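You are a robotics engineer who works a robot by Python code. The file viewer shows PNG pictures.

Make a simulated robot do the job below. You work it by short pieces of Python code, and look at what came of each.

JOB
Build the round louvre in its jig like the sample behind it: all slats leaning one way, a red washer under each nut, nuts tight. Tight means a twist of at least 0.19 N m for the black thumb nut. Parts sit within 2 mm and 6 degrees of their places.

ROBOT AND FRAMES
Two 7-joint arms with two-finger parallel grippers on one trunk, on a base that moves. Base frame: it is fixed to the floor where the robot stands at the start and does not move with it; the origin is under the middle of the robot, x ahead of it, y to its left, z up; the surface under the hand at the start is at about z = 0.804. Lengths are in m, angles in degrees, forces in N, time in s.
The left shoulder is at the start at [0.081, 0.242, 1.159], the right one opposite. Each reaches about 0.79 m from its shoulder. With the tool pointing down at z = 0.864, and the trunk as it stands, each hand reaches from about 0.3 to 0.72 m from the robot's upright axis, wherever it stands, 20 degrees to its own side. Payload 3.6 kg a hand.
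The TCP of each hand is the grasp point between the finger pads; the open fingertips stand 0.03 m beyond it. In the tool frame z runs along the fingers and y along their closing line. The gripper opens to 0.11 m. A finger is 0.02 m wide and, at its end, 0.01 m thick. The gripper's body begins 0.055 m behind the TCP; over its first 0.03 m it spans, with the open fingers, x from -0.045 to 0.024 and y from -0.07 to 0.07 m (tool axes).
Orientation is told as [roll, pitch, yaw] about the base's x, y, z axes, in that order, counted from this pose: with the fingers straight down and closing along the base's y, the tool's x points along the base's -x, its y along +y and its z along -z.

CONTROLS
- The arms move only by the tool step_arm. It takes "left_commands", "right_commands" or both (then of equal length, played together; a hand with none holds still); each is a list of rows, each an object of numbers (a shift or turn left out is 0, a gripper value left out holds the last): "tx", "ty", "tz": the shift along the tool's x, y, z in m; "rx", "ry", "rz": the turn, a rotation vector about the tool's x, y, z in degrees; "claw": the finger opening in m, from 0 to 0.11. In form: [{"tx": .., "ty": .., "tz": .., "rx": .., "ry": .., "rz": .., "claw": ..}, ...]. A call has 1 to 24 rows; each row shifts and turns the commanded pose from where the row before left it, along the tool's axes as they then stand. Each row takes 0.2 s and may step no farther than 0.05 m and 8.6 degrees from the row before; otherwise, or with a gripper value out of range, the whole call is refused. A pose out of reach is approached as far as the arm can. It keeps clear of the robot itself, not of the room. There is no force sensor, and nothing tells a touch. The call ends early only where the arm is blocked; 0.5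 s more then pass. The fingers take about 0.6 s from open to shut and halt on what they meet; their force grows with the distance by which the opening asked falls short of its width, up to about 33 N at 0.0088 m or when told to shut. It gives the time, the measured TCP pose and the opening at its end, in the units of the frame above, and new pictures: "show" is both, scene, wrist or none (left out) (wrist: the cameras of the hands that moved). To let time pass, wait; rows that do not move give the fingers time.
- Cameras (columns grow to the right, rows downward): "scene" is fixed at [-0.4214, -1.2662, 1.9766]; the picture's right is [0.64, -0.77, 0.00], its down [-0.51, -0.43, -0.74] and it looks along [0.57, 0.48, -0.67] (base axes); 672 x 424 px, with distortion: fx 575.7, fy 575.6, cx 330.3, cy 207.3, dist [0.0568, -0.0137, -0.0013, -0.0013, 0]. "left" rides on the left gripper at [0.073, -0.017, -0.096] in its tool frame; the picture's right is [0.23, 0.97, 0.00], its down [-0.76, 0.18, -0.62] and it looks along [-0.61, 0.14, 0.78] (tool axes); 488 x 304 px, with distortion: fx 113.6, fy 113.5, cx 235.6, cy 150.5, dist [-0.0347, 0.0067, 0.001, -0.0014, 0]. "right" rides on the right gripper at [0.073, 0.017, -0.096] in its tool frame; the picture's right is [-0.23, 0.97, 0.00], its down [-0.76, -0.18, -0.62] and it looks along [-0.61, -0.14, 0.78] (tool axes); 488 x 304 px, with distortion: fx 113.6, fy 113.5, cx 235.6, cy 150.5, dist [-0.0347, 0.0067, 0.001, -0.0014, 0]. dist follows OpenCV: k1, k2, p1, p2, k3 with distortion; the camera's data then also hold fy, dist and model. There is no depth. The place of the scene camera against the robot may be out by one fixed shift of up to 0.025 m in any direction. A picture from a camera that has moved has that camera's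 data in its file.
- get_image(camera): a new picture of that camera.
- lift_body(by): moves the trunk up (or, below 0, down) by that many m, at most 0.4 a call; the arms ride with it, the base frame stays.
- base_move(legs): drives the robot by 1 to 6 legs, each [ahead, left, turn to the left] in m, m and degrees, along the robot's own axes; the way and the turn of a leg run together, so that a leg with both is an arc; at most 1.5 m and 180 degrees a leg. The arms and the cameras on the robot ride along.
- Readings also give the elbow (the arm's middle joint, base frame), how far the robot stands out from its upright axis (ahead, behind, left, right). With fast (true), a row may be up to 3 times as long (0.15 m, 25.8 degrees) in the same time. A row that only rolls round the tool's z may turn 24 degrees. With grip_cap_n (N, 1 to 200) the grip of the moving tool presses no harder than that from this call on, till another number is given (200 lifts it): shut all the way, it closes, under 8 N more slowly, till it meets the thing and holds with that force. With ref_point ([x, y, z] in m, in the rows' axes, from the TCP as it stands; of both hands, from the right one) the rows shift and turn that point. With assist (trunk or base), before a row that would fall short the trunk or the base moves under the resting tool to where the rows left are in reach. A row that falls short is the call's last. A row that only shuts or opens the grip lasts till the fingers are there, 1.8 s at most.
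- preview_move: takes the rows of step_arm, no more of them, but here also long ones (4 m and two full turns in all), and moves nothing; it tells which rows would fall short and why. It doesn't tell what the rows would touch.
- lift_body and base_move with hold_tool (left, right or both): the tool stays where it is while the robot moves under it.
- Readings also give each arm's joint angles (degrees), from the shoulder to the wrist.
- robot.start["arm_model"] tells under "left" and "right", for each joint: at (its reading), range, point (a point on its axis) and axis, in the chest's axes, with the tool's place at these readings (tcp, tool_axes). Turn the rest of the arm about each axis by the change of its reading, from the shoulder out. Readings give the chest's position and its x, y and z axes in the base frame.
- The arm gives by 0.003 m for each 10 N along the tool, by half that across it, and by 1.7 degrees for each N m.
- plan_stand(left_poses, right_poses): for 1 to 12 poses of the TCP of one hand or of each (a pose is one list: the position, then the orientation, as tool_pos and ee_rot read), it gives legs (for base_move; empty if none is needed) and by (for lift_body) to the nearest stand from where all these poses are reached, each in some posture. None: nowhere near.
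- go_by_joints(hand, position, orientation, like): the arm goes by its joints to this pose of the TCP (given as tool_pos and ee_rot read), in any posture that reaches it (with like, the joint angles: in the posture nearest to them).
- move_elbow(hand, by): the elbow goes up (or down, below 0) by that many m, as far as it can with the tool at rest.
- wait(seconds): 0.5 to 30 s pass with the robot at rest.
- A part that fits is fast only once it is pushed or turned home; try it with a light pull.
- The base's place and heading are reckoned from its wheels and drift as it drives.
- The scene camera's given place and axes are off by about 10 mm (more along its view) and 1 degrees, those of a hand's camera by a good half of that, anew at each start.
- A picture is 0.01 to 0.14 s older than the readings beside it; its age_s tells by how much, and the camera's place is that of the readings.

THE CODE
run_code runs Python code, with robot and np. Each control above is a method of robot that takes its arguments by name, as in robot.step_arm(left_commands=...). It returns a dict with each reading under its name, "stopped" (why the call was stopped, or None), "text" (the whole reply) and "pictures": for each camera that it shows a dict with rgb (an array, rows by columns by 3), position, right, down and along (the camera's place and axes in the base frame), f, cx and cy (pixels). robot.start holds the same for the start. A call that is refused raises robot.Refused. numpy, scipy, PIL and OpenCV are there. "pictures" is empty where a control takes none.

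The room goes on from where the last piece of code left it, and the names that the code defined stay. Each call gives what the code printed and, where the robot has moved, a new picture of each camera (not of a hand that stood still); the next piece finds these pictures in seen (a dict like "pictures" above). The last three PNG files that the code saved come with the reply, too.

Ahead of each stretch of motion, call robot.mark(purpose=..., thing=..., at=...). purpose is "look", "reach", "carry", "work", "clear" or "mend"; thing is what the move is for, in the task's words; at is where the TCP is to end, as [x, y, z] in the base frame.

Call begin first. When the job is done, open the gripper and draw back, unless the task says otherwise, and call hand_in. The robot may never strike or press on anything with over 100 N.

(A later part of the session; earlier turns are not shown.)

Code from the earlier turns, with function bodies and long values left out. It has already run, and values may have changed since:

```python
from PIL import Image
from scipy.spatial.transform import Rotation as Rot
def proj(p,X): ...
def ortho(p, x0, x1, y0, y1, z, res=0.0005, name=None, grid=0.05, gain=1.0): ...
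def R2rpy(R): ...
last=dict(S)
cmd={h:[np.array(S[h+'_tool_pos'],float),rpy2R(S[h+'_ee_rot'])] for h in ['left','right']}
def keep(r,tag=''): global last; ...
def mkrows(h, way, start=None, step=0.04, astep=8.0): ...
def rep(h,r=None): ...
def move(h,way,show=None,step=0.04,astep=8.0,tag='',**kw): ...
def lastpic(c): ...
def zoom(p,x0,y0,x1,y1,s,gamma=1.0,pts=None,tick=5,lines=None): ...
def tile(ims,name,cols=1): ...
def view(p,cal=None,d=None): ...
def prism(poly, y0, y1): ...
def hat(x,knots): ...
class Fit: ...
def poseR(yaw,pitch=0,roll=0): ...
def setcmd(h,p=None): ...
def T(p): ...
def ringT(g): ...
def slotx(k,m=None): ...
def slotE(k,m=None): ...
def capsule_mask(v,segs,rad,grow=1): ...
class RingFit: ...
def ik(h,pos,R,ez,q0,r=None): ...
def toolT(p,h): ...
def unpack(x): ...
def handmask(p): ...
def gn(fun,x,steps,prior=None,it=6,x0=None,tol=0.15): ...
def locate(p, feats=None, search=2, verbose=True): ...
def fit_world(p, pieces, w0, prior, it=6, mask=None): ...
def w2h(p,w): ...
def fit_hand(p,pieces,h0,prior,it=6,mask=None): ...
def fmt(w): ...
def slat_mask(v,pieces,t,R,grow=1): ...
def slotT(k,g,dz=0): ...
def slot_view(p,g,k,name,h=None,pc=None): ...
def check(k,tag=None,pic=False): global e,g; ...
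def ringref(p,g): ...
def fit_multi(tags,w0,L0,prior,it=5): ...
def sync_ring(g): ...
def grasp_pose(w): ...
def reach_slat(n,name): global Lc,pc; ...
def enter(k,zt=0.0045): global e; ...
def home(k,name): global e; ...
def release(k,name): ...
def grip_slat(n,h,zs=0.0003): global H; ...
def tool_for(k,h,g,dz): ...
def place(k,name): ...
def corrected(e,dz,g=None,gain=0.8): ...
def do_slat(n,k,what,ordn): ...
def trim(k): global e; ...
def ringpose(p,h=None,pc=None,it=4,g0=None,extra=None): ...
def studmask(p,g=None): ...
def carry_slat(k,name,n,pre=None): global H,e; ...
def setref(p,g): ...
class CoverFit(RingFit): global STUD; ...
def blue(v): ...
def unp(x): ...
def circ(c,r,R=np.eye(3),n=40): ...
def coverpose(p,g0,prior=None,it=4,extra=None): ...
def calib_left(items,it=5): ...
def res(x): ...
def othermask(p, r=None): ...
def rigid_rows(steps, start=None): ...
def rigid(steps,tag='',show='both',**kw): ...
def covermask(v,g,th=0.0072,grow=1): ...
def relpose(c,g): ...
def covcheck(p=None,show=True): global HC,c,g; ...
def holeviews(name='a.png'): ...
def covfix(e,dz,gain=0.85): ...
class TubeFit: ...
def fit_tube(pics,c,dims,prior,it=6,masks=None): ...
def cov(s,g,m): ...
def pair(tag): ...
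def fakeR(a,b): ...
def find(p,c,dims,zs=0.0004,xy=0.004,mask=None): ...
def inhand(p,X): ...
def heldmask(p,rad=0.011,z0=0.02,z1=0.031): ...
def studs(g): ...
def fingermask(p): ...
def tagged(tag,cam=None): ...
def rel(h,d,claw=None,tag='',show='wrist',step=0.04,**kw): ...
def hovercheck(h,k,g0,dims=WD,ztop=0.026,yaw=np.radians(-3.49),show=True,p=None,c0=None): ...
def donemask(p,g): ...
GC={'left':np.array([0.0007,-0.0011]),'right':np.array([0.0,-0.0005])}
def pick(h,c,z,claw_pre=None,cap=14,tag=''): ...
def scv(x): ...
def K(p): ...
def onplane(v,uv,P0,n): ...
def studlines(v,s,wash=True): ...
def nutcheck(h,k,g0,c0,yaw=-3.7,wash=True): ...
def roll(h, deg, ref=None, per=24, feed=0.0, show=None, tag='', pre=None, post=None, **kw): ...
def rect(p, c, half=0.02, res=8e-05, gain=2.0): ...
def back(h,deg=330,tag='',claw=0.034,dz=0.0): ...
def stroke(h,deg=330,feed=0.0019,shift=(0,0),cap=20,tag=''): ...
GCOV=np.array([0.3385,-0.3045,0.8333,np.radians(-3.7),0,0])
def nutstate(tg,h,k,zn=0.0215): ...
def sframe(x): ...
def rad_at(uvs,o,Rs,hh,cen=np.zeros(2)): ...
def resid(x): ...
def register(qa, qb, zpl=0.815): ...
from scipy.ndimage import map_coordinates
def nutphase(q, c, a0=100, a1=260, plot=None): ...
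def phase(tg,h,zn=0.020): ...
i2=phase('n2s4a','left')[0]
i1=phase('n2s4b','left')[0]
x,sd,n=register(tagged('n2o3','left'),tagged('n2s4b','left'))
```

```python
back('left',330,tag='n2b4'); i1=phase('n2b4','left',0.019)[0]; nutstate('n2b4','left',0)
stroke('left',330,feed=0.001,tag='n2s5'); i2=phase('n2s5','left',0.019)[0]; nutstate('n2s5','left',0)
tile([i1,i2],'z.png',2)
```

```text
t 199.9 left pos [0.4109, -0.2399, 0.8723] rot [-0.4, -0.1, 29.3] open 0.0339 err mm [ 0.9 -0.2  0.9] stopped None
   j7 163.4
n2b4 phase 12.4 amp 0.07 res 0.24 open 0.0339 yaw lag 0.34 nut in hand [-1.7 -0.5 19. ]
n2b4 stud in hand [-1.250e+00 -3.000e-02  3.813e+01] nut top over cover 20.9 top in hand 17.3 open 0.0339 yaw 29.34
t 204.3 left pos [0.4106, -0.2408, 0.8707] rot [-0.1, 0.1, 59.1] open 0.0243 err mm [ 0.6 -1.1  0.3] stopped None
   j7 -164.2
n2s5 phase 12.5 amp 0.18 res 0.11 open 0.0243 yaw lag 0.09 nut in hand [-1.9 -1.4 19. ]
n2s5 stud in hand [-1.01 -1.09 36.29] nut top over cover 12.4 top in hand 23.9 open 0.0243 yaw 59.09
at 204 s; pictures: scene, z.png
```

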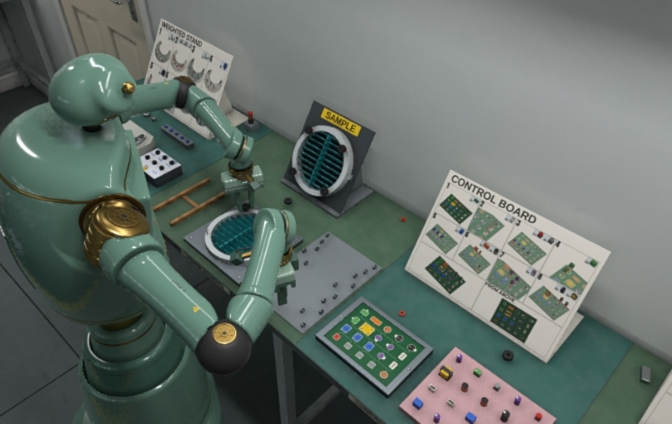

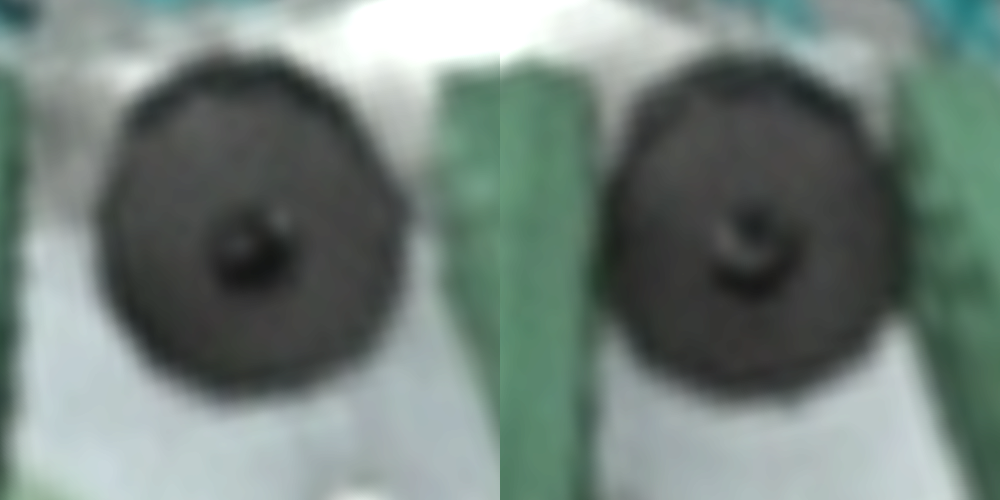

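```python
back('left',330,tag='n2b5'); i1=phase('n2b5','left',0.019)[0]; nutstate('n2b5','left',0)
stroke('left',100,feed=0.0004,tag='n2s6a'); i2=phase('n2s6a','left',0.019)[0]; nutstate('n2s6a','left',0)
tile([i1,i2],'z.png',2)
```

```text
t 208.0 left pos [0.4115, -0.2388, 0.8713] rot [-0.3, -0.1, 29.5] open 0.0342 err mm [1.5 0.9 0.9] stopped None
   j7 163.5
n2b5 phase 14.8 amp 0.11 res 0.18 open 0.0342 yaw lag 0.47 nut in hand [-1.  -1.1 19. ]
n2b5 stud in hand [ 2.000e-02 -8.700e-01  3.644e+01] nut top over cover 13.0 top in hand 23.5 open 0.0342 yaw 29.47
t 210.3 left pos [0.4114, -0.2399, 0.8708] rot [0.0, -0.3, -70.9] open 0.0235 err mm [ 1.4 -0.2  0.8] stopped None
   j7 63.7
n2s6a phase 27.1 amp 0.50 res 0.70 open 0.0235 yaw lag 0.07 nut in hand [-1.8 -1.1 19. ]
n2s6a stud in hand [ 3.000e-02 -1.660e+00  3.572e+01] nut top over cover 15.3 top in hand 20.4 open 0.0235 yaw -70.93
at 210 s; pictures: scene, left, z.png
```

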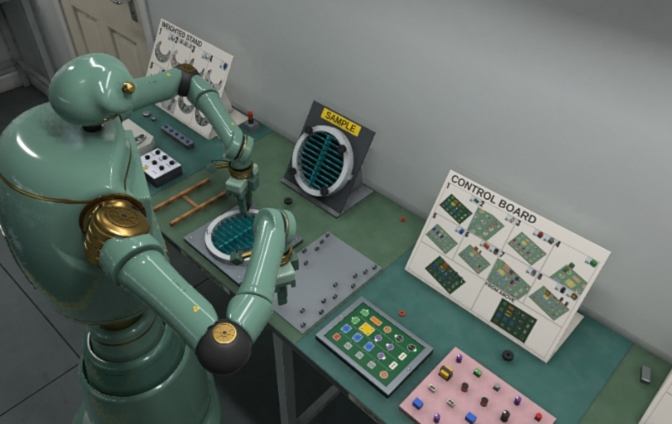

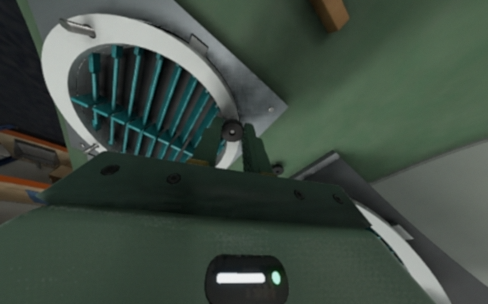

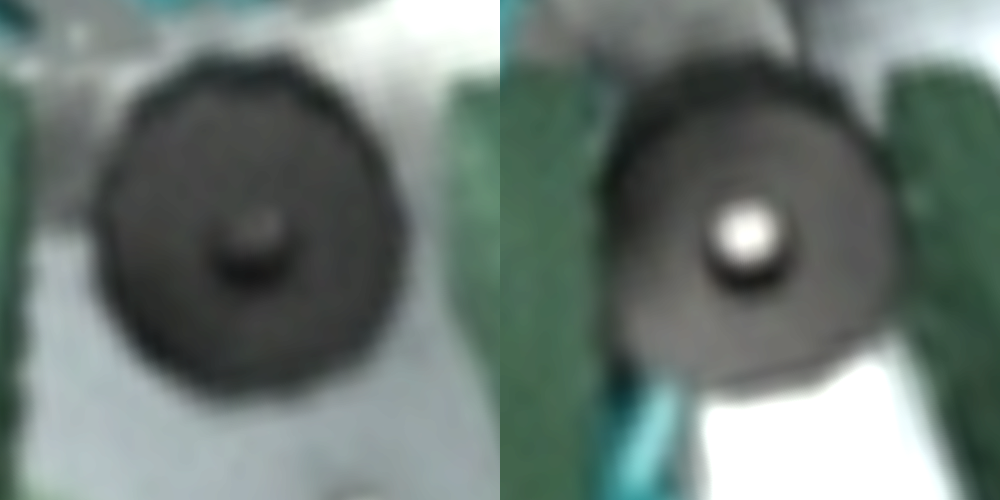

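```python
def edgecentre(q,c,a0,a1,Rn=12.75):
    v=view(q); t,R=v['T']; gr=(q['rgb'].astype(float).mean(2)/255)**2.2
    for it in range(3):
        th=np.radians(np.arange(a0,a1,1.5)); rr=np.arange(0.009,0.017,0.00005); U=(np.cos(th)[:,None]*R[:,0]+np.sin(th)[:,None]*R[:,1])
        uv=proj(v,c+rr[None,:,None]*U[:,None,:]); I=map_coordinates(gr,[uv[...,1],uv[...,0]],order=3)
        lo=I[:,:25].mean(1); hi=I[:,-25:].mean(1); e=np.array([rr[np.argmax(I[i]>(lo[i]+hi[i])/2)] for i in range(len(th))])*1000
        co=np.linalg.lstsq(np.c_[np.cos(th),np.sin(th)],e-Rn,rcond=None)[0]; c=c+(co[0]*R[:,0]+co[1]*R[:,1])/1000
    return c
for tg in ['hovn2s','seatn2','n2s1b','n2b1','n2s2','n2b2','n2s3','n2o3','n2b3','n2s4b','n2b4','n2s5','n2b5']:
    q=tagged(tg,'left'); v=view(q); t,R=v['T']; g1=GCOV.copy(); hm=heldmask(q,rad=0.017,z0=0.017,z1=0.035)
    for i in range(2):
        gg,sd,rms,f=coverpose(q,g1,prior=[.002,.002,.002,.0005,.0002,.0002],extra=hm|studmask(q,np.r_[g1[:2],g1[2]-0.007,g1[3:]])|donemask(q,g1)); g1[:3]=gg[:3]
    sw=studs(gg)[0]; sh=inhand(q,sw)
    c=edgecentre(q,t+R@np.r_[sh[:2],0.02],130,230)
    o=v['position']; d=c-o; lam=((sw-o)[:2]@d[:2])/(d[:2]@d[:2]); top=o+lam*d
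    print('%-7s yaw %5.1f cover in hand %.1f  top over cover %.1f  top in hand %.1f'%(tg,R2rpy(R)[2],sh[2]*1000,(top[2]-sw[2])*1000,inhand(q,top)[2]*1000))
```

```text
hovn2s  yaw  24.3 cover in hand 54.5  top over cover 30.3  top in hand 24.2
seatn2  yaw  24.3 cover in hand 48.0  top over cover 26.5  top in hand 21.6
n2s1b   yaw  54.2 cover in hand 44.0  top over cover 24.3  top in hand 19.7
n2b1    yaw  24.4 cover in hand 45.1  top over cover 22.3  top in hand 22.9
n2s2    yaw  54.1 cover in hand 43.5  top over cover 21.7  top in hand 21.8
n2b2    yaw   9.4 cover in hand 41.7  top over cover 22.5  top in hand 19.2
n2s3    yaw  54.3 cover in hand 40.0  top over cover 21.1  top in hand 18.8
n2o3    yaw  54.2 cover in hand 39.6  top over cover 21.0  top in hand 18.6
n2b3    yaw   9.5 cover in hand 39.5  top over cover 21.3  top in hand 18.1
n2s4b   yaw  59.2 cover in hand 38.1  top over cover 20.2  top in hand 18.0
n2b4    yaw  29.3 cover in hand 38.1  top over cover 20.1  top in hand 18.1
n2s5    yaw  59.1 cover in hand 36.3  top over cover 19.3  top in hand 17.0
n2b5    yaw  29.5 cover in hand 36.4  top over cover 19.7  top in hand 16.8
at 210 s; pictures: none, as the robot has not moved
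```

```python
def nuth(tg,h,k):
    q=tagged(tg,h); v=view(q); t,R=v['T']; g1=GCOV.copy(); hm=heldmask(q,rad=0.017,z0=0.015,z1=0.035)
    for i in range(2):
        gg,sd,rms,f=coverpose(q,g1,prior=[.002,.002,.002,.0005,.0002,.0002],extra=hm|studmask(q,np.r_[g1[:2],g1[2]-0.007,g1[3:]])|donemask(q,g1)); g1[:3]=gg[:3]
    sw=studs(gg)[k]; sh=inhand(q,sw)
    c=edgecentre(q,t+R@np.r_[sh[:2],0.019],130,230)
    o=v['position']; d=c-o; lam=((sw-o)[:2]@d[:2])/(d[:2]@d[:2]); top=o+lam*d
    ph,am,rs,c3=nutphase(q,top,*((95,265) if q['open']>0.03 else (122,238)))
    lag=(R2rpy(R)[2]-R2rpy(cmd[h][1])[2]+180)%360-180
    print('%-7s yaw %5.1f lag %.2f stud in hand %s top over cover %.1f top in hand %.1f phase %.1f (amp %.2f res %.2f) open %.4f'%(tg,R2rpy(R)[2],lag,np.round(sh*1000,1),(top[2]-sw[2])*1000,inhand(q,top)[2]*1000,ph,am,rs,q['open']))
    return rect(q,top)
roll('left',222,per=19,feed=0.0005,show='wrist',tag='n2s6b')
tile([nuth('n2s6b','left',0)],'z.png',1)
```

```text
t 213.3 left pos [0.4094, -0.2406, 0.8706] rot [-0.3, 0.2, 67.3] open 0.0246 err mm [-0.6 -0.9  1.1] stopped None
   j7 -156.1
n2s6b   yaw  67.2 lag 0.25 stud in hand [-1.8 -0.6 36. ] top over cover 18.5 top in hand 17.6 phase 7.3 (amp 0.18 res 0.15) open 0.0246
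at 213 s; pictures: scene, left, z.png
```

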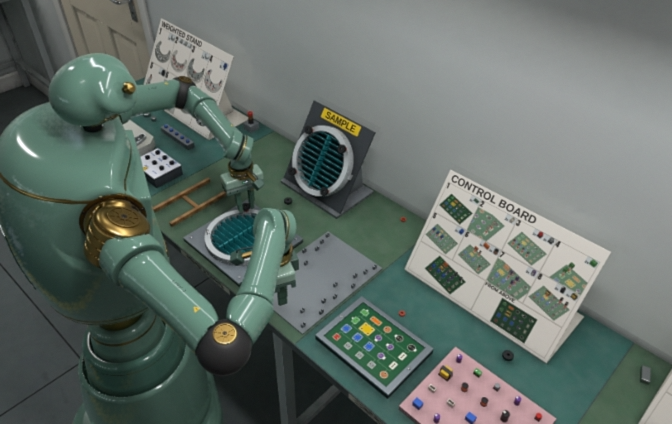

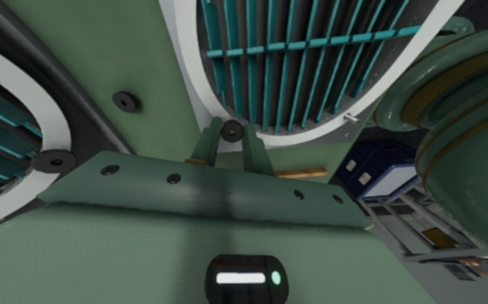

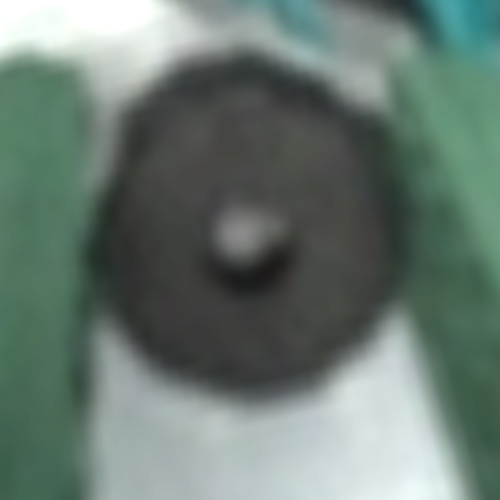

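```python
move('left',[(None,None,0.034)],show='wrist',tag='n2o6')
x,sd,n=register(tagged('n2s6b','left'),tagged('n2o6','left')); print(np.round(x,3),np.round(sd,3),n)
print(last['left_joint angles'])
tile([nuth('n2s6b','left',0),nuth('n2o6','left',0)],'z.png',2)
```

```text
t 213.8 left pos [0.4109, -0.2415, 0.87] rot [-0.2, 0.2, 67.3] open 0.0337 err mm [ 0.9 -1.8  0.5] stopped None
[ 0.289 -0.231  0.796  0.185  0.     0.047] [0.042 0.06  0.059 0.063 0.014 0.011] 189
[76.7, 39.8, -90.4, 116.1, 100.4, -101.7, -156.1]
n2s6b   yaw  67.2 lag 0.25 stud in hand [-1.8 -0.6 36. ] top over cover 18.5 top in hand 17.6 phase 7.3 (amp 0.18 res 0.15) open 0.0246
n2o6    yaw  67.2 lag 0.22 stud in hand [-1.9 -0.2 36.6] top over cover 18.3 top in hand 18.3 phase 19.4 (amp 0.05 res 0.43) open 0.0337
at 214 s; pictures: scene, left, z.png
```

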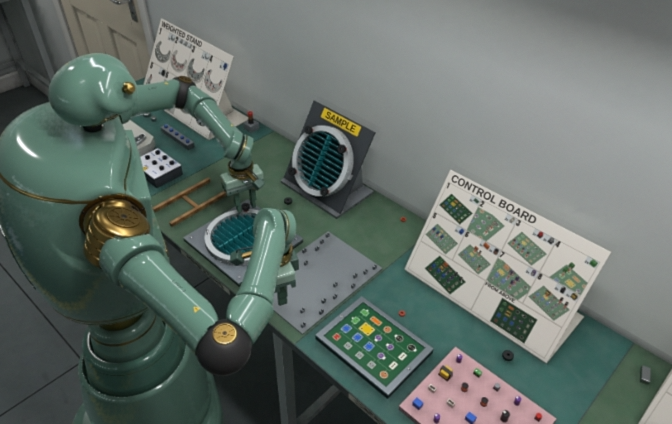

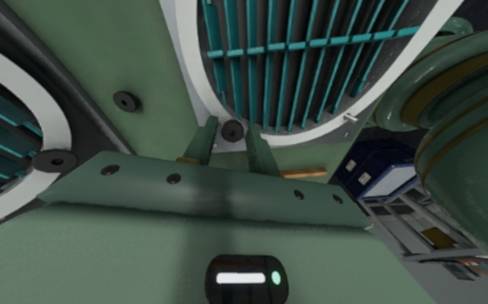

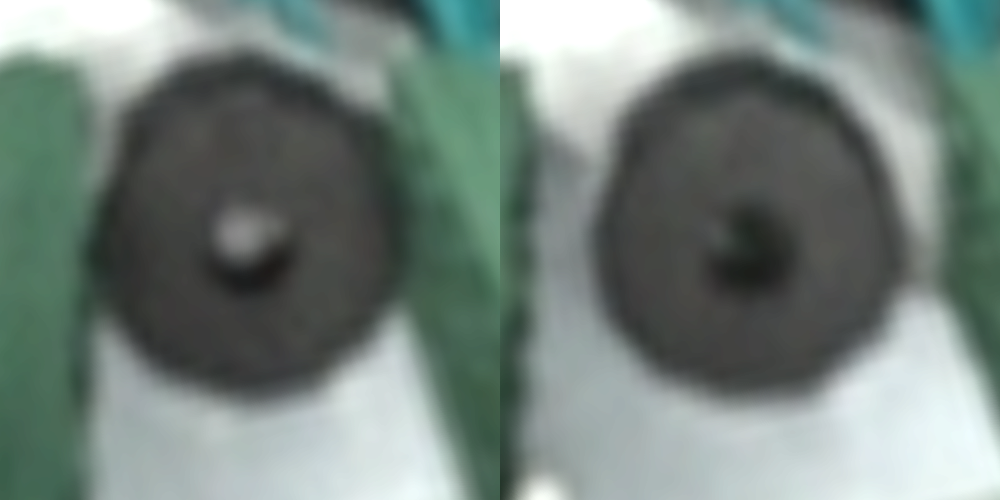

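```python
roll('left',-330,per=24,show='wrist',tag='n2b6') if False else None
roll('left',-328,per=24,show='wrist',tag='n2b6'); i1=nuth('n2b6','left',0)
stroke('left',322,feed=0.0009,tag='n2s7'); i2=nuth('n2s7','left',0)
tile([i1,i2],'z.png',2)
```

```text
t 217.1 left pos [0.4116, -0.2409, 0.8707] rot [-0.4, -0.1, 35.4] open 0.0337 err mm [ 1.6 -1.2  1.2] stopped None
   j7 169.2
n2b6    yaw  35.3 lag 0.32 stud in hand [-1.   0.8 35.9] top over cover 19.0 top in hand 16.9 phase 1.6 (amp 0.24 res 0.11) open 0.0337
t 221.1 left pos [0.4113, -0.2393, 0.8688] rot [-0.1, -0.2, 73.5] open 0.0249 err mm [1.3 0.4 0.2] stopped None
   j7 -150.0
n2s7    yaw  73.4 lag 0.37 stud in hand [-1.  -0.6 34.4] top over cover 18.5 top in hand 15.8 phase 12.4 (amp 0.18 res 0.15) open 0.0249
at 221 s; pictures: scene, left, z.png
```

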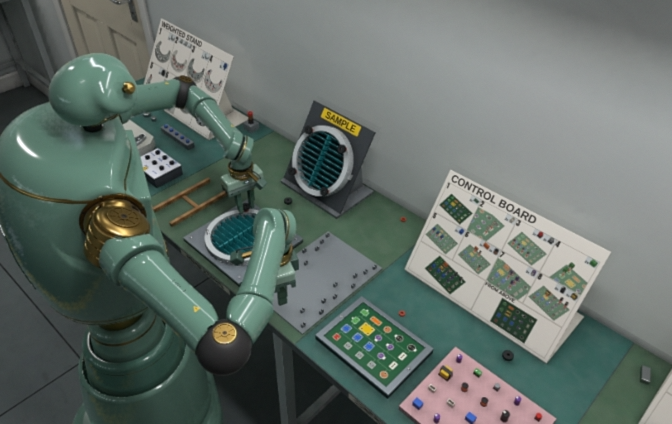

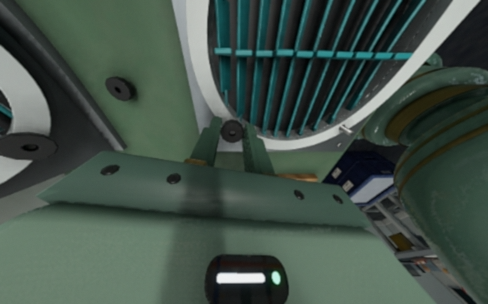

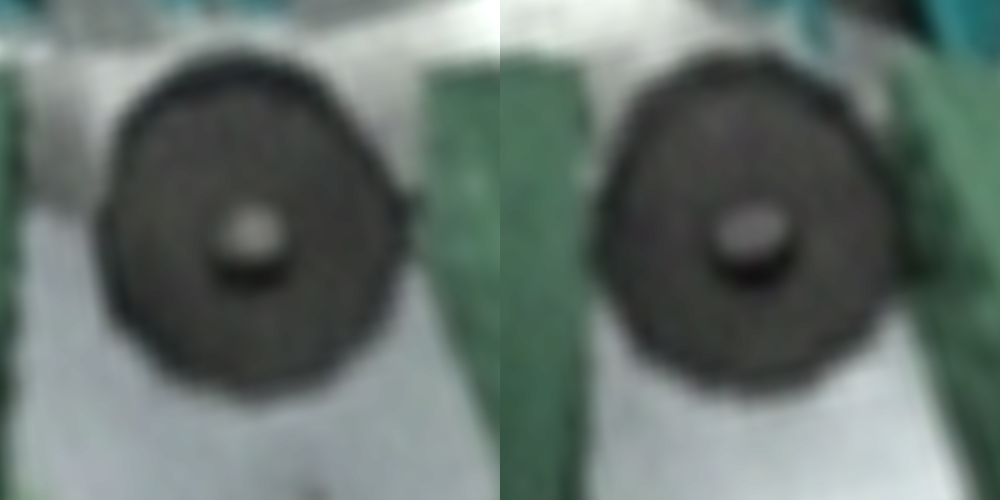

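```python
roll('left',-36,per=18,pre=[dict(claw=0.033)],show='wrist',tag='n2b7'); i0=nuth('n2b7','left',0)
roll('left',4,per=2,pre=[dict(claw=0.0),dict(claw=0.0)],show='wrist',tag='n2t1',grip_cap_n=200); i1=nuth('n2t1','left',0)
x,sd,n=register(tagged('n2b7','left'),tagged('n2t1','left')); print(np.round(x,3),np.round(sd,3),n)
tile([i0,i1],'z.png',2)
```

```text
t 222.4 left pos [0.411, -0.2388, 0.8684] rot [0.3, 0.3, 109.4] open 0.0331 err mm [ 1.   0.9 -0.2] stopped None
   j7 -114.7
n2b7    yaw 109.3 lag 0.25 stud in hand [-0.8 -2.3 34.6] top over cover 18.9 top in hand 15.7 phase 19.2 (amp 0.46 res 0.56) open 0.0331
t 223.8 left pos [0.4106, -0.2396, 0.8683] rot [-0.1, 0.1, 105.6] open 0.0242 err mm [ 0.6  0.1 -0.3] stopped None
   j7 -118.2
n2t1    yaw 105.5 lag 0.52 stud in hand [-0.8 -0.9 34.5] top over cover 19.3 top in hand 15.2 phase 18.5 (amp 0.14 res 0.18) open 0.0242
[ 0.854  0.316 -0.793  0.266 -0.044 -3.55 ] [0.5   0.487 0.629 0.446 0.284 0.127] 220
at 224 s; pictures: scene, left, z.png
```

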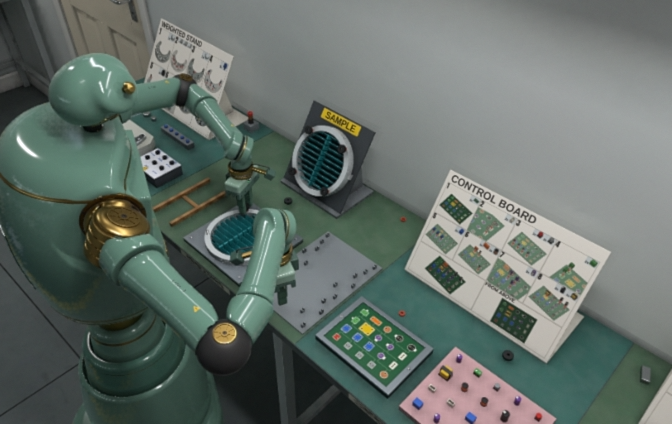

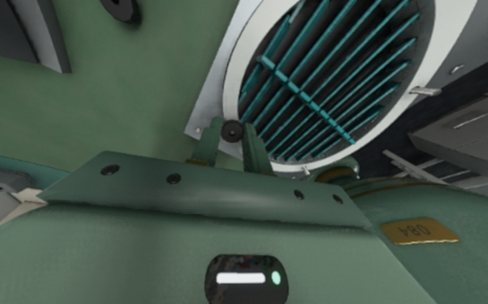

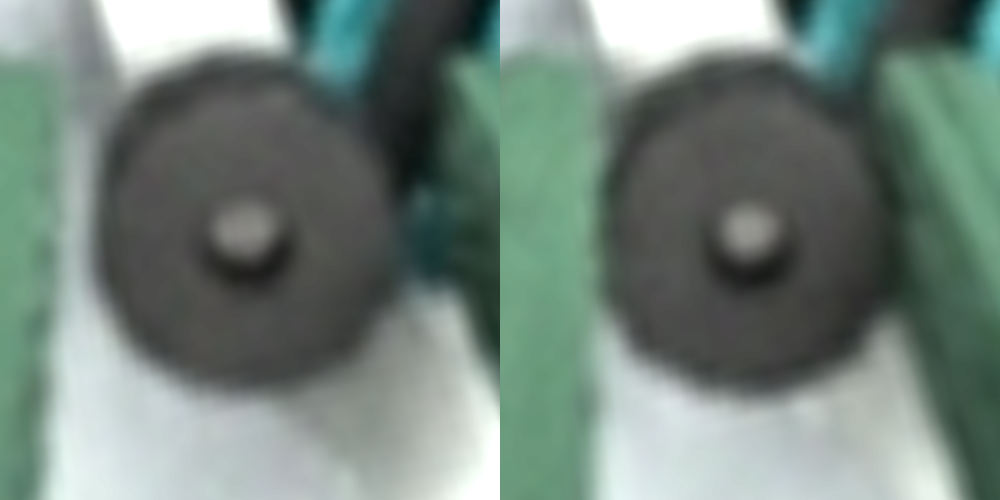

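```python
roll('left',33,per=8.3,show='wrist',tag='n2t2'); i0=nuth('n2t2','left',0); print(last['left_joint angles'])
robot.mark(purpose='clear',thing='black thumb nut on the far-left stud',at=[0.411,-0.240,0.90])
move('left',[(None,None,0.04)],show='wrist',tag='n2t3'); i1=nuth('n2t3','left',0); print(last['left_joint angles'])
x,sd,n=register(tagged('n2t2','left'),tagged('n2t3','left')); print(np.round(x,3),np.round(sd,3),n)
tile([i0,i1],'z.png',2)
```

```text
t 224.9 left pos [0.4102, -0.2414, 0.8678] rot [-0.4, 0.3, 73.0] open 0.0243 err mm [ 0.2 -1.7 -0.8] stopped None
   j7 -150.6
n2t2    yaw  73.0 lag 0.96 stud in hand [-1.5 -0.3 34.3] top over cover 18.6 top in hand 15.7 phase 27.5 (amp 0.11 res 0.12) open 0.0243
[77.0, 39.8, -91.2, 115.9, 99.8, -101.0, -150.6]
t 225.4 left pos [0.4101, -0.241, 0.8686] rot [-0.2, 0.2, 72.0] open 0.0399 err mm [ 0.1 -1.3 -0. ] stopped None
n2t3    yaw  72.0 lag 0.02 stud in hand [-2.  -1.8 33.7] top over cover 19.1 top in hand 14.6 phase 27.1 (amp 0.17 res 0.15) open 0.0399
[76.8, 39.7, -91.2, 116.0, 99.8, -101.0, -151.4]
[-1.145  0.333 -0.745 -0.588  0.219 -0.995] [0.231 0.194 0.241 0.233 0.069 0.052] 211
at 225 s; pictures: scene, left, z.png
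```

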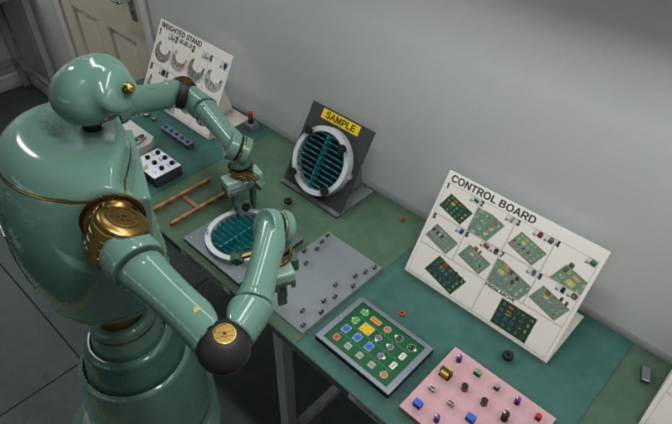

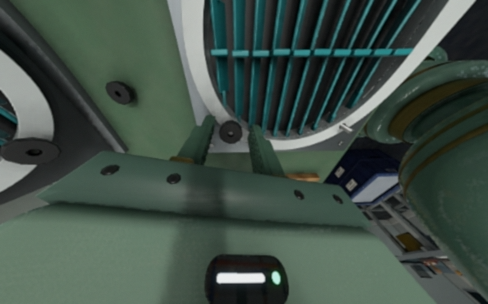

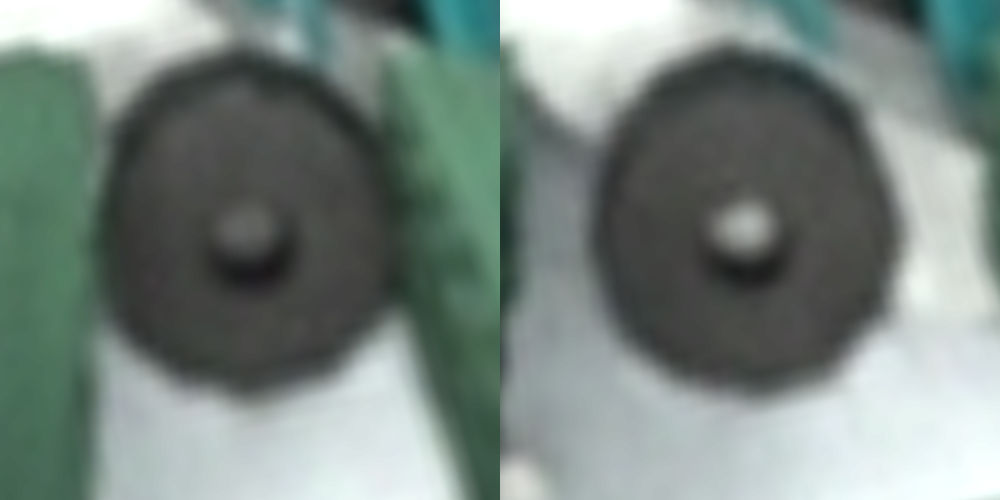

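```python
def worldphase(q,c):
    v=view(q); gr=(q['rgb'].astype(float).mean(2)/255)**2.2
    nad=np.arctan2(*(v['position']-c)[[1,0]]); th=nad+np.pi+np.radians(np.arange(-85,85,1.5)); rr=np.arange(0.009,0.017,0.00005)
    U=np.c_[np.cos(th),np.sin(th),0*th]; uv=proj(v,c+rr[None,:,None]*U[:,None,:]); I=map_coordinates(gr,[uv[...,1],uv[...,0]],order=3)
    lo=I[:,:25].mean(1); hi=I[:,-25:].mean(1); e=np.array([rr[np.argmax(I[i]>(lo[i]+hi[i])/2)] for i in range(len(th))])*1000
    Am=np.c_[np.ones_like(th),np.cos(th),np.sin(th),np.cos(2*th),np.sin(2*th),np.cos(12*th),np.sin(12*th)]
    co=np.linalg.lstsq(Am,e,rcond=None)[0]; return (np.degrees(np.arctan2(co[6],co[5]))/12)%30,np.hypot(co[5],co[6]),np.std(e-Am@co)
ND3=[0.0126,0.0034,0.008]
for tg in ['n2s1a','n2s4a','n2s6b','n2s7','n2t3']:
    q=tagged(tg,'left'); cc,sd,rms,F=find(q,np.array([0.5435,-0.2857,0.8143]),ND3,xy=0.004,zs=0.0001); print(tg,np.round(cc,4),np.round(worldphase(q,cc),2))
q=tagged('n2s1a','left'); cc=np.array([0.5432,-0.2853,0.8143])
Image.fromarray(ortho(view(q),cc[0]-0.02,cc[0]+0.02,cc[1]-0.02,cc[1]+0.02,cc[2],res=0.00006,gain=1.6)).save('z.png')
```

```text
n2s1a [ 0.543  -0.2852  0.8144] [25.59  0.16  0.08]
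n2s4a [ 0.5416 -0.285   0.8144] [24.34  0.2   0.13]
n2s6b [ 0.544  -0.285   0.8143] [26.18  0.11  0.13]
n2s7 [ 0.5444 -0.2846  0.8144] [23.35  0.15  0.06]
n2t3 [ 0.5447 -0.2854  0.8144] [23.37  0.18  0.06]
at 225 s; pictures: z.png
```

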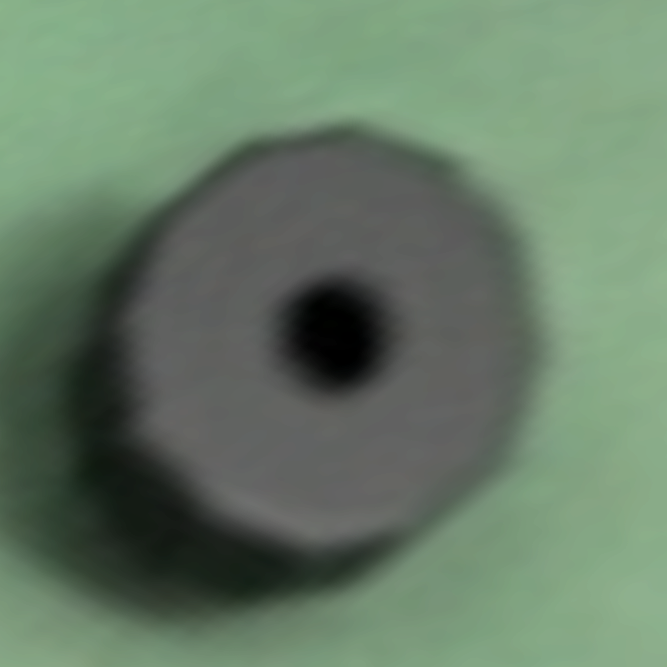

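```python
from scipy.interpolate import PchipInterpolator
def flowrows(h,pts,dyaw,n,claw=None,yaw_from=0.0,yaw_to=1.0):
    # smooth path through pts (after the present command), turning by dyaw about the vertical on the way
    p,R=cmd[h]; Pn=np.array([p]+[np.array(q,float) for q in pts]); sN=np.r_[0,np.cumsum(np.linalg.norm(np.diff(Pn,axis=0),axis=1)**0.6)]; sN/=sN[-1]
    X=PchipInterpolator(sN,Pn)(np.linspace(0,1,n+1)); fr=np.clip((np.linspace(0,1,n+1)-yaw_from)/(yaw_to-yaw_from),0,1); rows=[]; R=R.copy()
    for i in range(n):
        d=R.T@(X[i+1]-X[i]); a=-dyaw*(fr[i+1]-fr[i]); w=dict(tx=float(d[0]),ty=float(d[1]),tz=float(d[2]),rz=float(a))
        if claw is not None: w['claw']=claw
        rows.append(w); R=R@Rot.from_rotvec([0,0,np.radians(a)]).as_matrix()
    return rows,[X[-1],R]
def flow(h,pts,dyaw,n,claw=None,yaw_from=0.0,yaw_to=1.0,show='wrist',tag='',dry=False,**kw):
    rows,end=flowrows(h,pts,dyaw,n,claw,yaw_from,yaw_to)
    print('max step %.3f max turn %.1f'%(max(np.linalg.norm([w['tx'],w['ty'],w['tz']]) for w in rows),max(abs(w['rz']) for w in rows)))
    if dry: print(robot.preview_move(**{h+'_commands':rows})['text']); return rows,end
    a={h+'_commands':rows}; a.update(kw)
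    if show: a['show']=show
    r=robot.step_arm(**a); keep(r,tag)
    if r['stopped']: print(r['text'])
    cmd[h]=end; rep(h,r); print('   joints',r[h+'_joint angles']); return r
y0=R2rpy(cmd['left'][1])[2]; print(y0, cmd['left'])
P=cmd['left'][0]
ptsA=[P+[0,0,0.03],[0.45,-0.255,0.905],[0.525,-0.28,0.895],[0.5432,-0.2855,0.868]]
rows,end=flow('left',ptsA,9-(y0-360),15,claw=0.042,yaw_to=0.87,dry=True)
for yy in (12,5,0,-8):
    r2,e2=mkrows('left',[([0.5432,-0.2855,0.835],None,None),([0.52,-0.30,0.895],None,None),([0.403,-0.378,0.885],[0,0,yy],None)],start=end,step=0.3,astep=30)
    print(yy,robot.preview_move(left_commands=rows+r2)['text'])
```

```text
72.00000000000011 [array([ 0.41003574, -0.2397272 ,  0.86865   ]), array([[-3.09016994e-01, -9.51056516e-01,  8.26047640e-20],
       [-9.51056516e-01,  3.09016994e-01,  1.09837641e-19],
       [ 1.29189554e-19,  4.68819102e-20, -1.00000000e+00]])]
max step 0.017 max turn 22.8
every row is in reach
12 every row is in reach
5 every row is in reach
0 every row is in reach
-8 every row is in reach
at 225 s; pictures: scene
```

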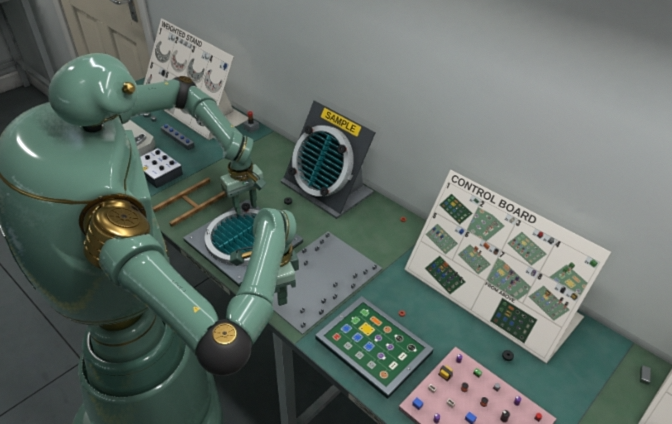

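```python
robot.mark(purpose='reach',thing='black thumb nut in front of the sample',at=[0.543,-0.2855,0.835])
try:
    flow('left',ptsA,9-(y0-360),15,claw=0.042,yaw_to=0.87,tag='hovn1')
except robot.Refused as e:
    print('refused',e)
p=lastpic('left'); v=view(p)
if p['tag']=='hovn1':
    c,sd,rms,F=find(p,np.array([0.5432,-0.2855,0.8143]),ND3,xy=0.006); print(np.round(c,4),np.round(sd*1000,2),rms,np.round(inhand(p,c)*1000,1))
    tile([zoom(p,196,86,276,166,8,0.7,lines=[proj(v,circ(c,0.0126))])],'z.png',1)
```

```text
max step 0.017 max turn 22.8
refused row 1 steps farther than a row can; nothing moved
at 225 s; pictures: scene
```

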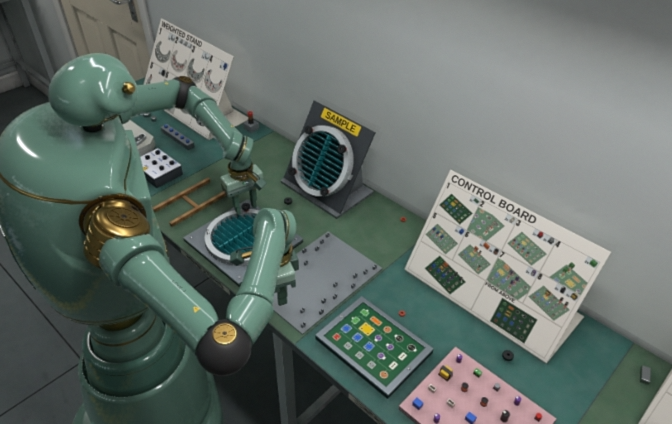

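```python
flow('left',ptsA,9-(y0-360),15,claw=0.042,yaw_to=0.87,tag='hovn1',fast=True)
p=lastpic('left'); v=view(p)
c,sd,rms,F=find(p,np.array([0.5432,-0.2855,0.8143]),ND3,xy=0.006); print(np.round(c,4),np.round(sd*1000,2),rms,np.round(inhand(p,c)*1000,1))
tile([zoom(p,196,86,276,166,8,0.7,lines=[proj(v,circ(c,0.0126))])],'z.png',1)
```

```text
max step 0.017 max turn 22.8
t 228.9 left pos [0.5428, -0.2854, 0.8682] rot [-0.1, -0.1, 9.3] open 0.0428 err mm [-0.4  0.1  0.2] stopped None
   joints [96.9, 27.6, -113.8, 81.6, 114.4, -77.5, 112.7]
[ 0.5434 -0.2864  0.8142] [0.14 0.08 0.37] 2.231342928577009 [ 0.7 -1.1 53.8]
at 229 s; pictures: scene, left, z.png
```

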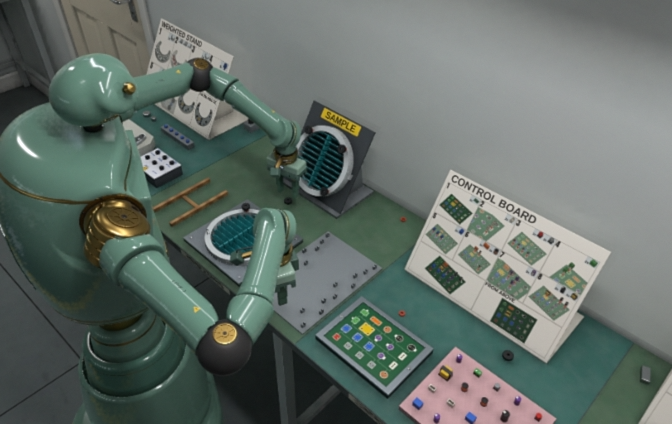

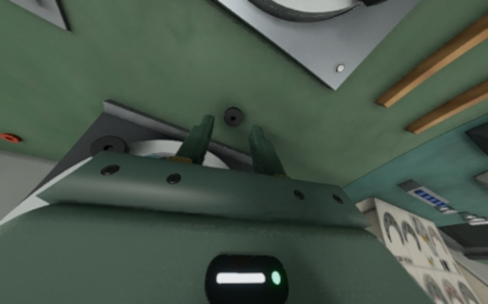

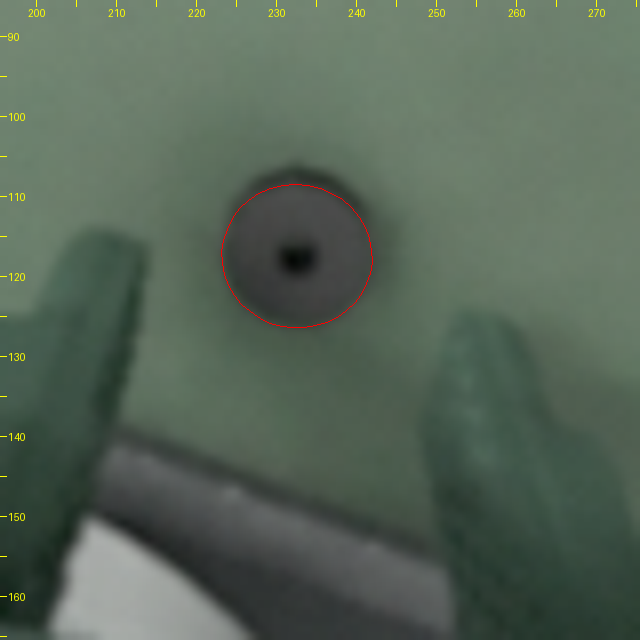

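```python
GC['left']=np.array([-0.0008,-0.001])
def down(h,c,z,claw_pre=None,tag='',dims=ND3,gain=1.0):
    p=lastpic(h); t,R=view(p)['T']
    d=(c-(t+R@np.r_[GC[h],0.026]))*gain; d[2]=0
    P=cmd[h][0]+d
    move(h,[(np.r_[P[:2],z+0.012],None,claw_pre),(np.r_[P[:2],z],None,None,0.012)],show='wrist',tag=tag)
    p=lastpic(h); c2,sd,rms,F=find(p,c,dims,zs=0.0004,xy=0.003); print('in hand',np.round(inhand(p,c2)*1000,2),rms); return c2
c=down('left',c,0.8335,0.038,tag='downn1',gain=0.4)
p=lastpic('left')
tile([zoom(p,196,86,276,166,8,0.7,lines=[proj(view(p),circ(c,0.0126))])],'z.png',1)
```

```text
t 229.7 left pos [0.5429, -0.2859, 0.8333] rot [-0.1, -0.1, 9.3] open 0.0385 err mm [ 0.3 -0.2 -0.2] stopped None
in hand [-0.26 -0.05 19.18] 3.357236590956128
at 230 s; pictures: scene, left, z.png
```

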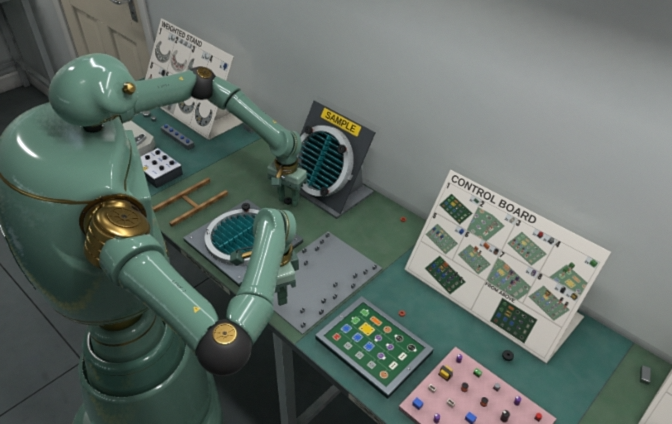

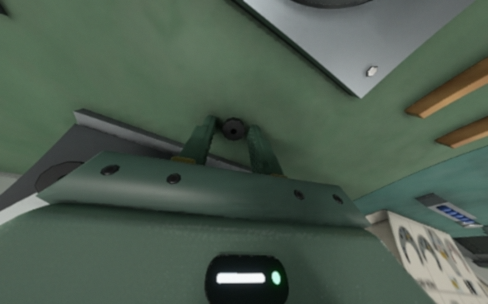

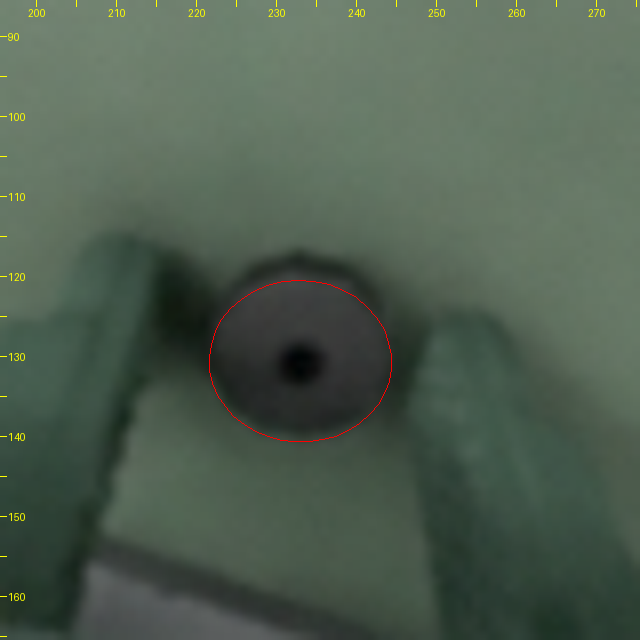

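```python
move('left',[(None,None,0.0)],show='wrist',tag='gripn1',grip_cap_n=200)
robot.mark(purpose='carry',thing='black thumb nut to the far-right stud',at=[0.402,-0.378,0.879])
P=cmd['left'][0]
way=[(P+[-0.003,0,0.025],None,None),([0.51,-0.305,0.89],None,None),([0.425,-0.364,0.90],[0,0,10],None),([0.4022,-0.3775,0.8858],[0,0,10],None,0.015)]
move('left',way,show='wrist',tag='hovn1s',step=0.045)
print(last['left_joint angles'],last["left joints allow a turn about the tool's z of"])
ND2=ND3
g,s,c=nutcheck('left',1,GCOV,np.array([-0.0003,-0.0011,0.0192]))
```

```text
t 230.2 left pos [0.5426, -0.2855, 0.8336] rot [-0.1, -0.1, 9.3] open 0.0238 err mm [-0.   0.2  0.1] stopped None
t 232.4 left pos [0.4023, -0.3778, 0.8869] rot [-0.2, 0.3, 9.9] open 0.0238 err mm [ 0.1 -0.3  1.1] stopped None
[100.4, 10.9, -114.4, 91.8, 113.6, -77.6, 139.5] [320.0, -50.0]
cover [ 337.94 -304.6   834.54][-3.7   0.11  0.02] rms 4.0 stud [ 0.4026 -0.3782  0.8344]
nut [ 0.4025 -0.3795  0.8661] in hand [-0.1  -1.5  19.74] rms 3.4
stud - nut mm [0.1  1.27] top over cover mm 31.7 stud in hand [-0.58 -0.17 51.46]
at 232 s; pictures: scene, left, z.png
```

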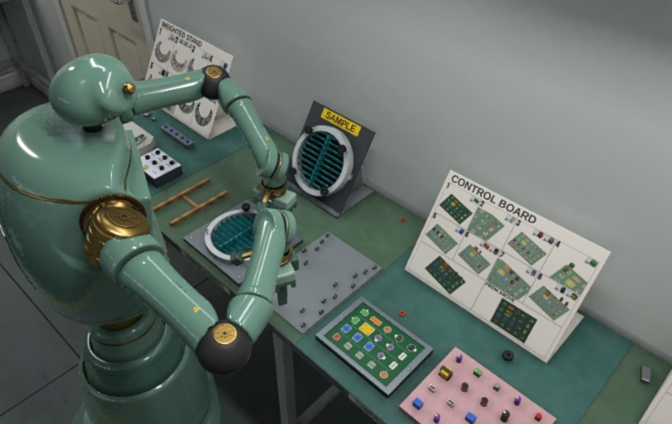

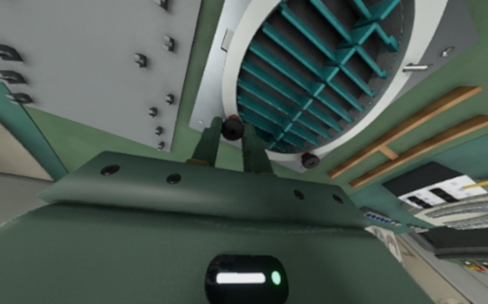

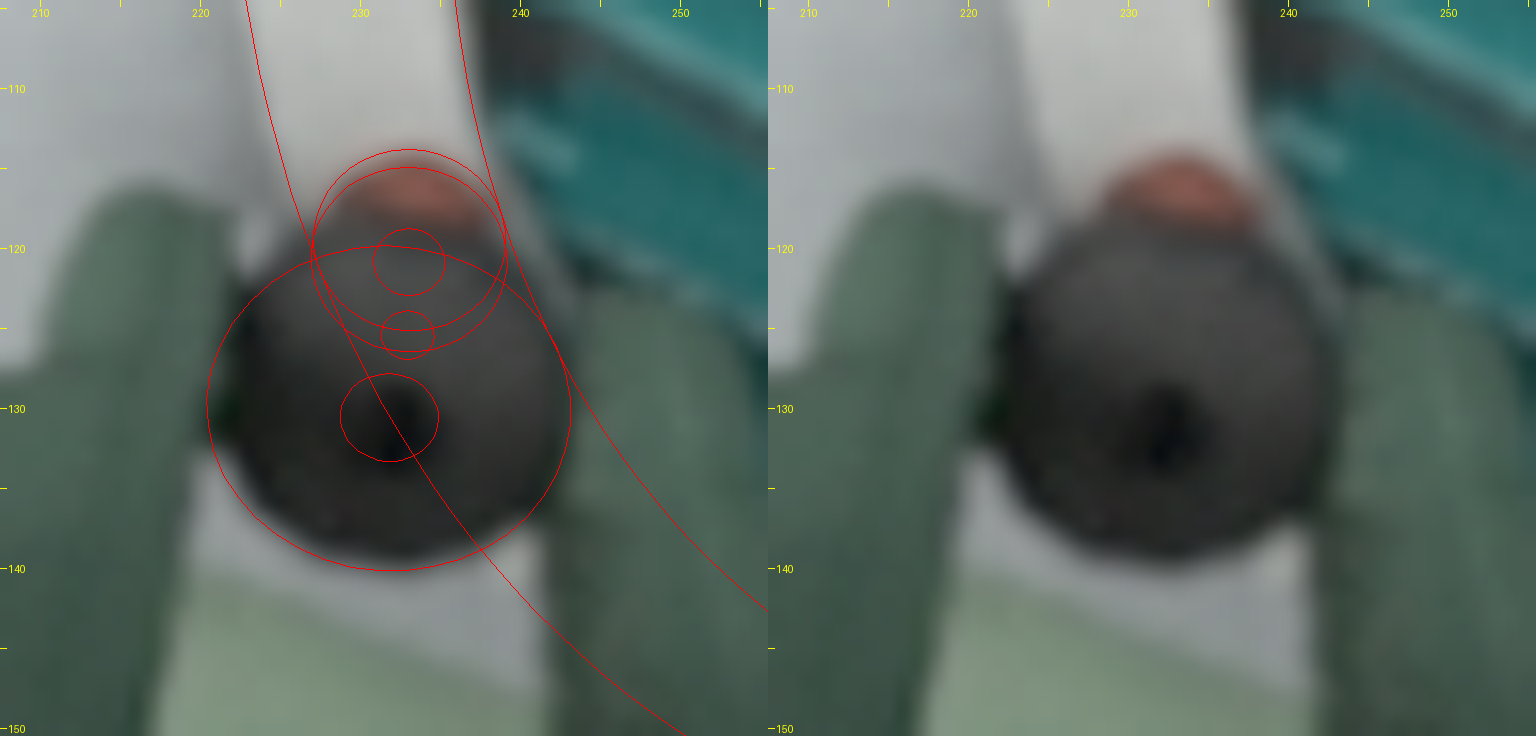

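```python
P=cmd['left'][0]
move('left',[(P+[0,0.0006,-0.0015],[0,0,34],None),(P+[0,0.0006,-0.007],None,None,0.003)],show='wrist',tag='seatn1')
print(last['left_joint angles'])
g,s,c=nutcheck('left',1,g,np.array([-0.0003,-0.0011,0.0195]))
```

```text
t 233.8 left pos [0.4032, -0.3761, 0.8789] rot [-0.1, 0.4, 34.2] open 0.0238 err mm [1.  0.8 0.1] stopped None
[101.9, 9.9, -117.8, 91.2, 114.4, -73.6, 161.8]
cover [ 337.94 -303.66  832.44][-3.7   0.13  0.11] rms 4.4 stud [ 0.4026 -0.3773  0.8321]
nut [ 0.4045 -0.3773  0.8586] in hand [-0.59 -1.49 19.65] rms 3.4
stud - nut mm [-1.91  0.01] top over cover mm 26.4 stud in hand [ 0.8  -0.35 46.09]
at 234 s; pictures: scene, left, z.png
```

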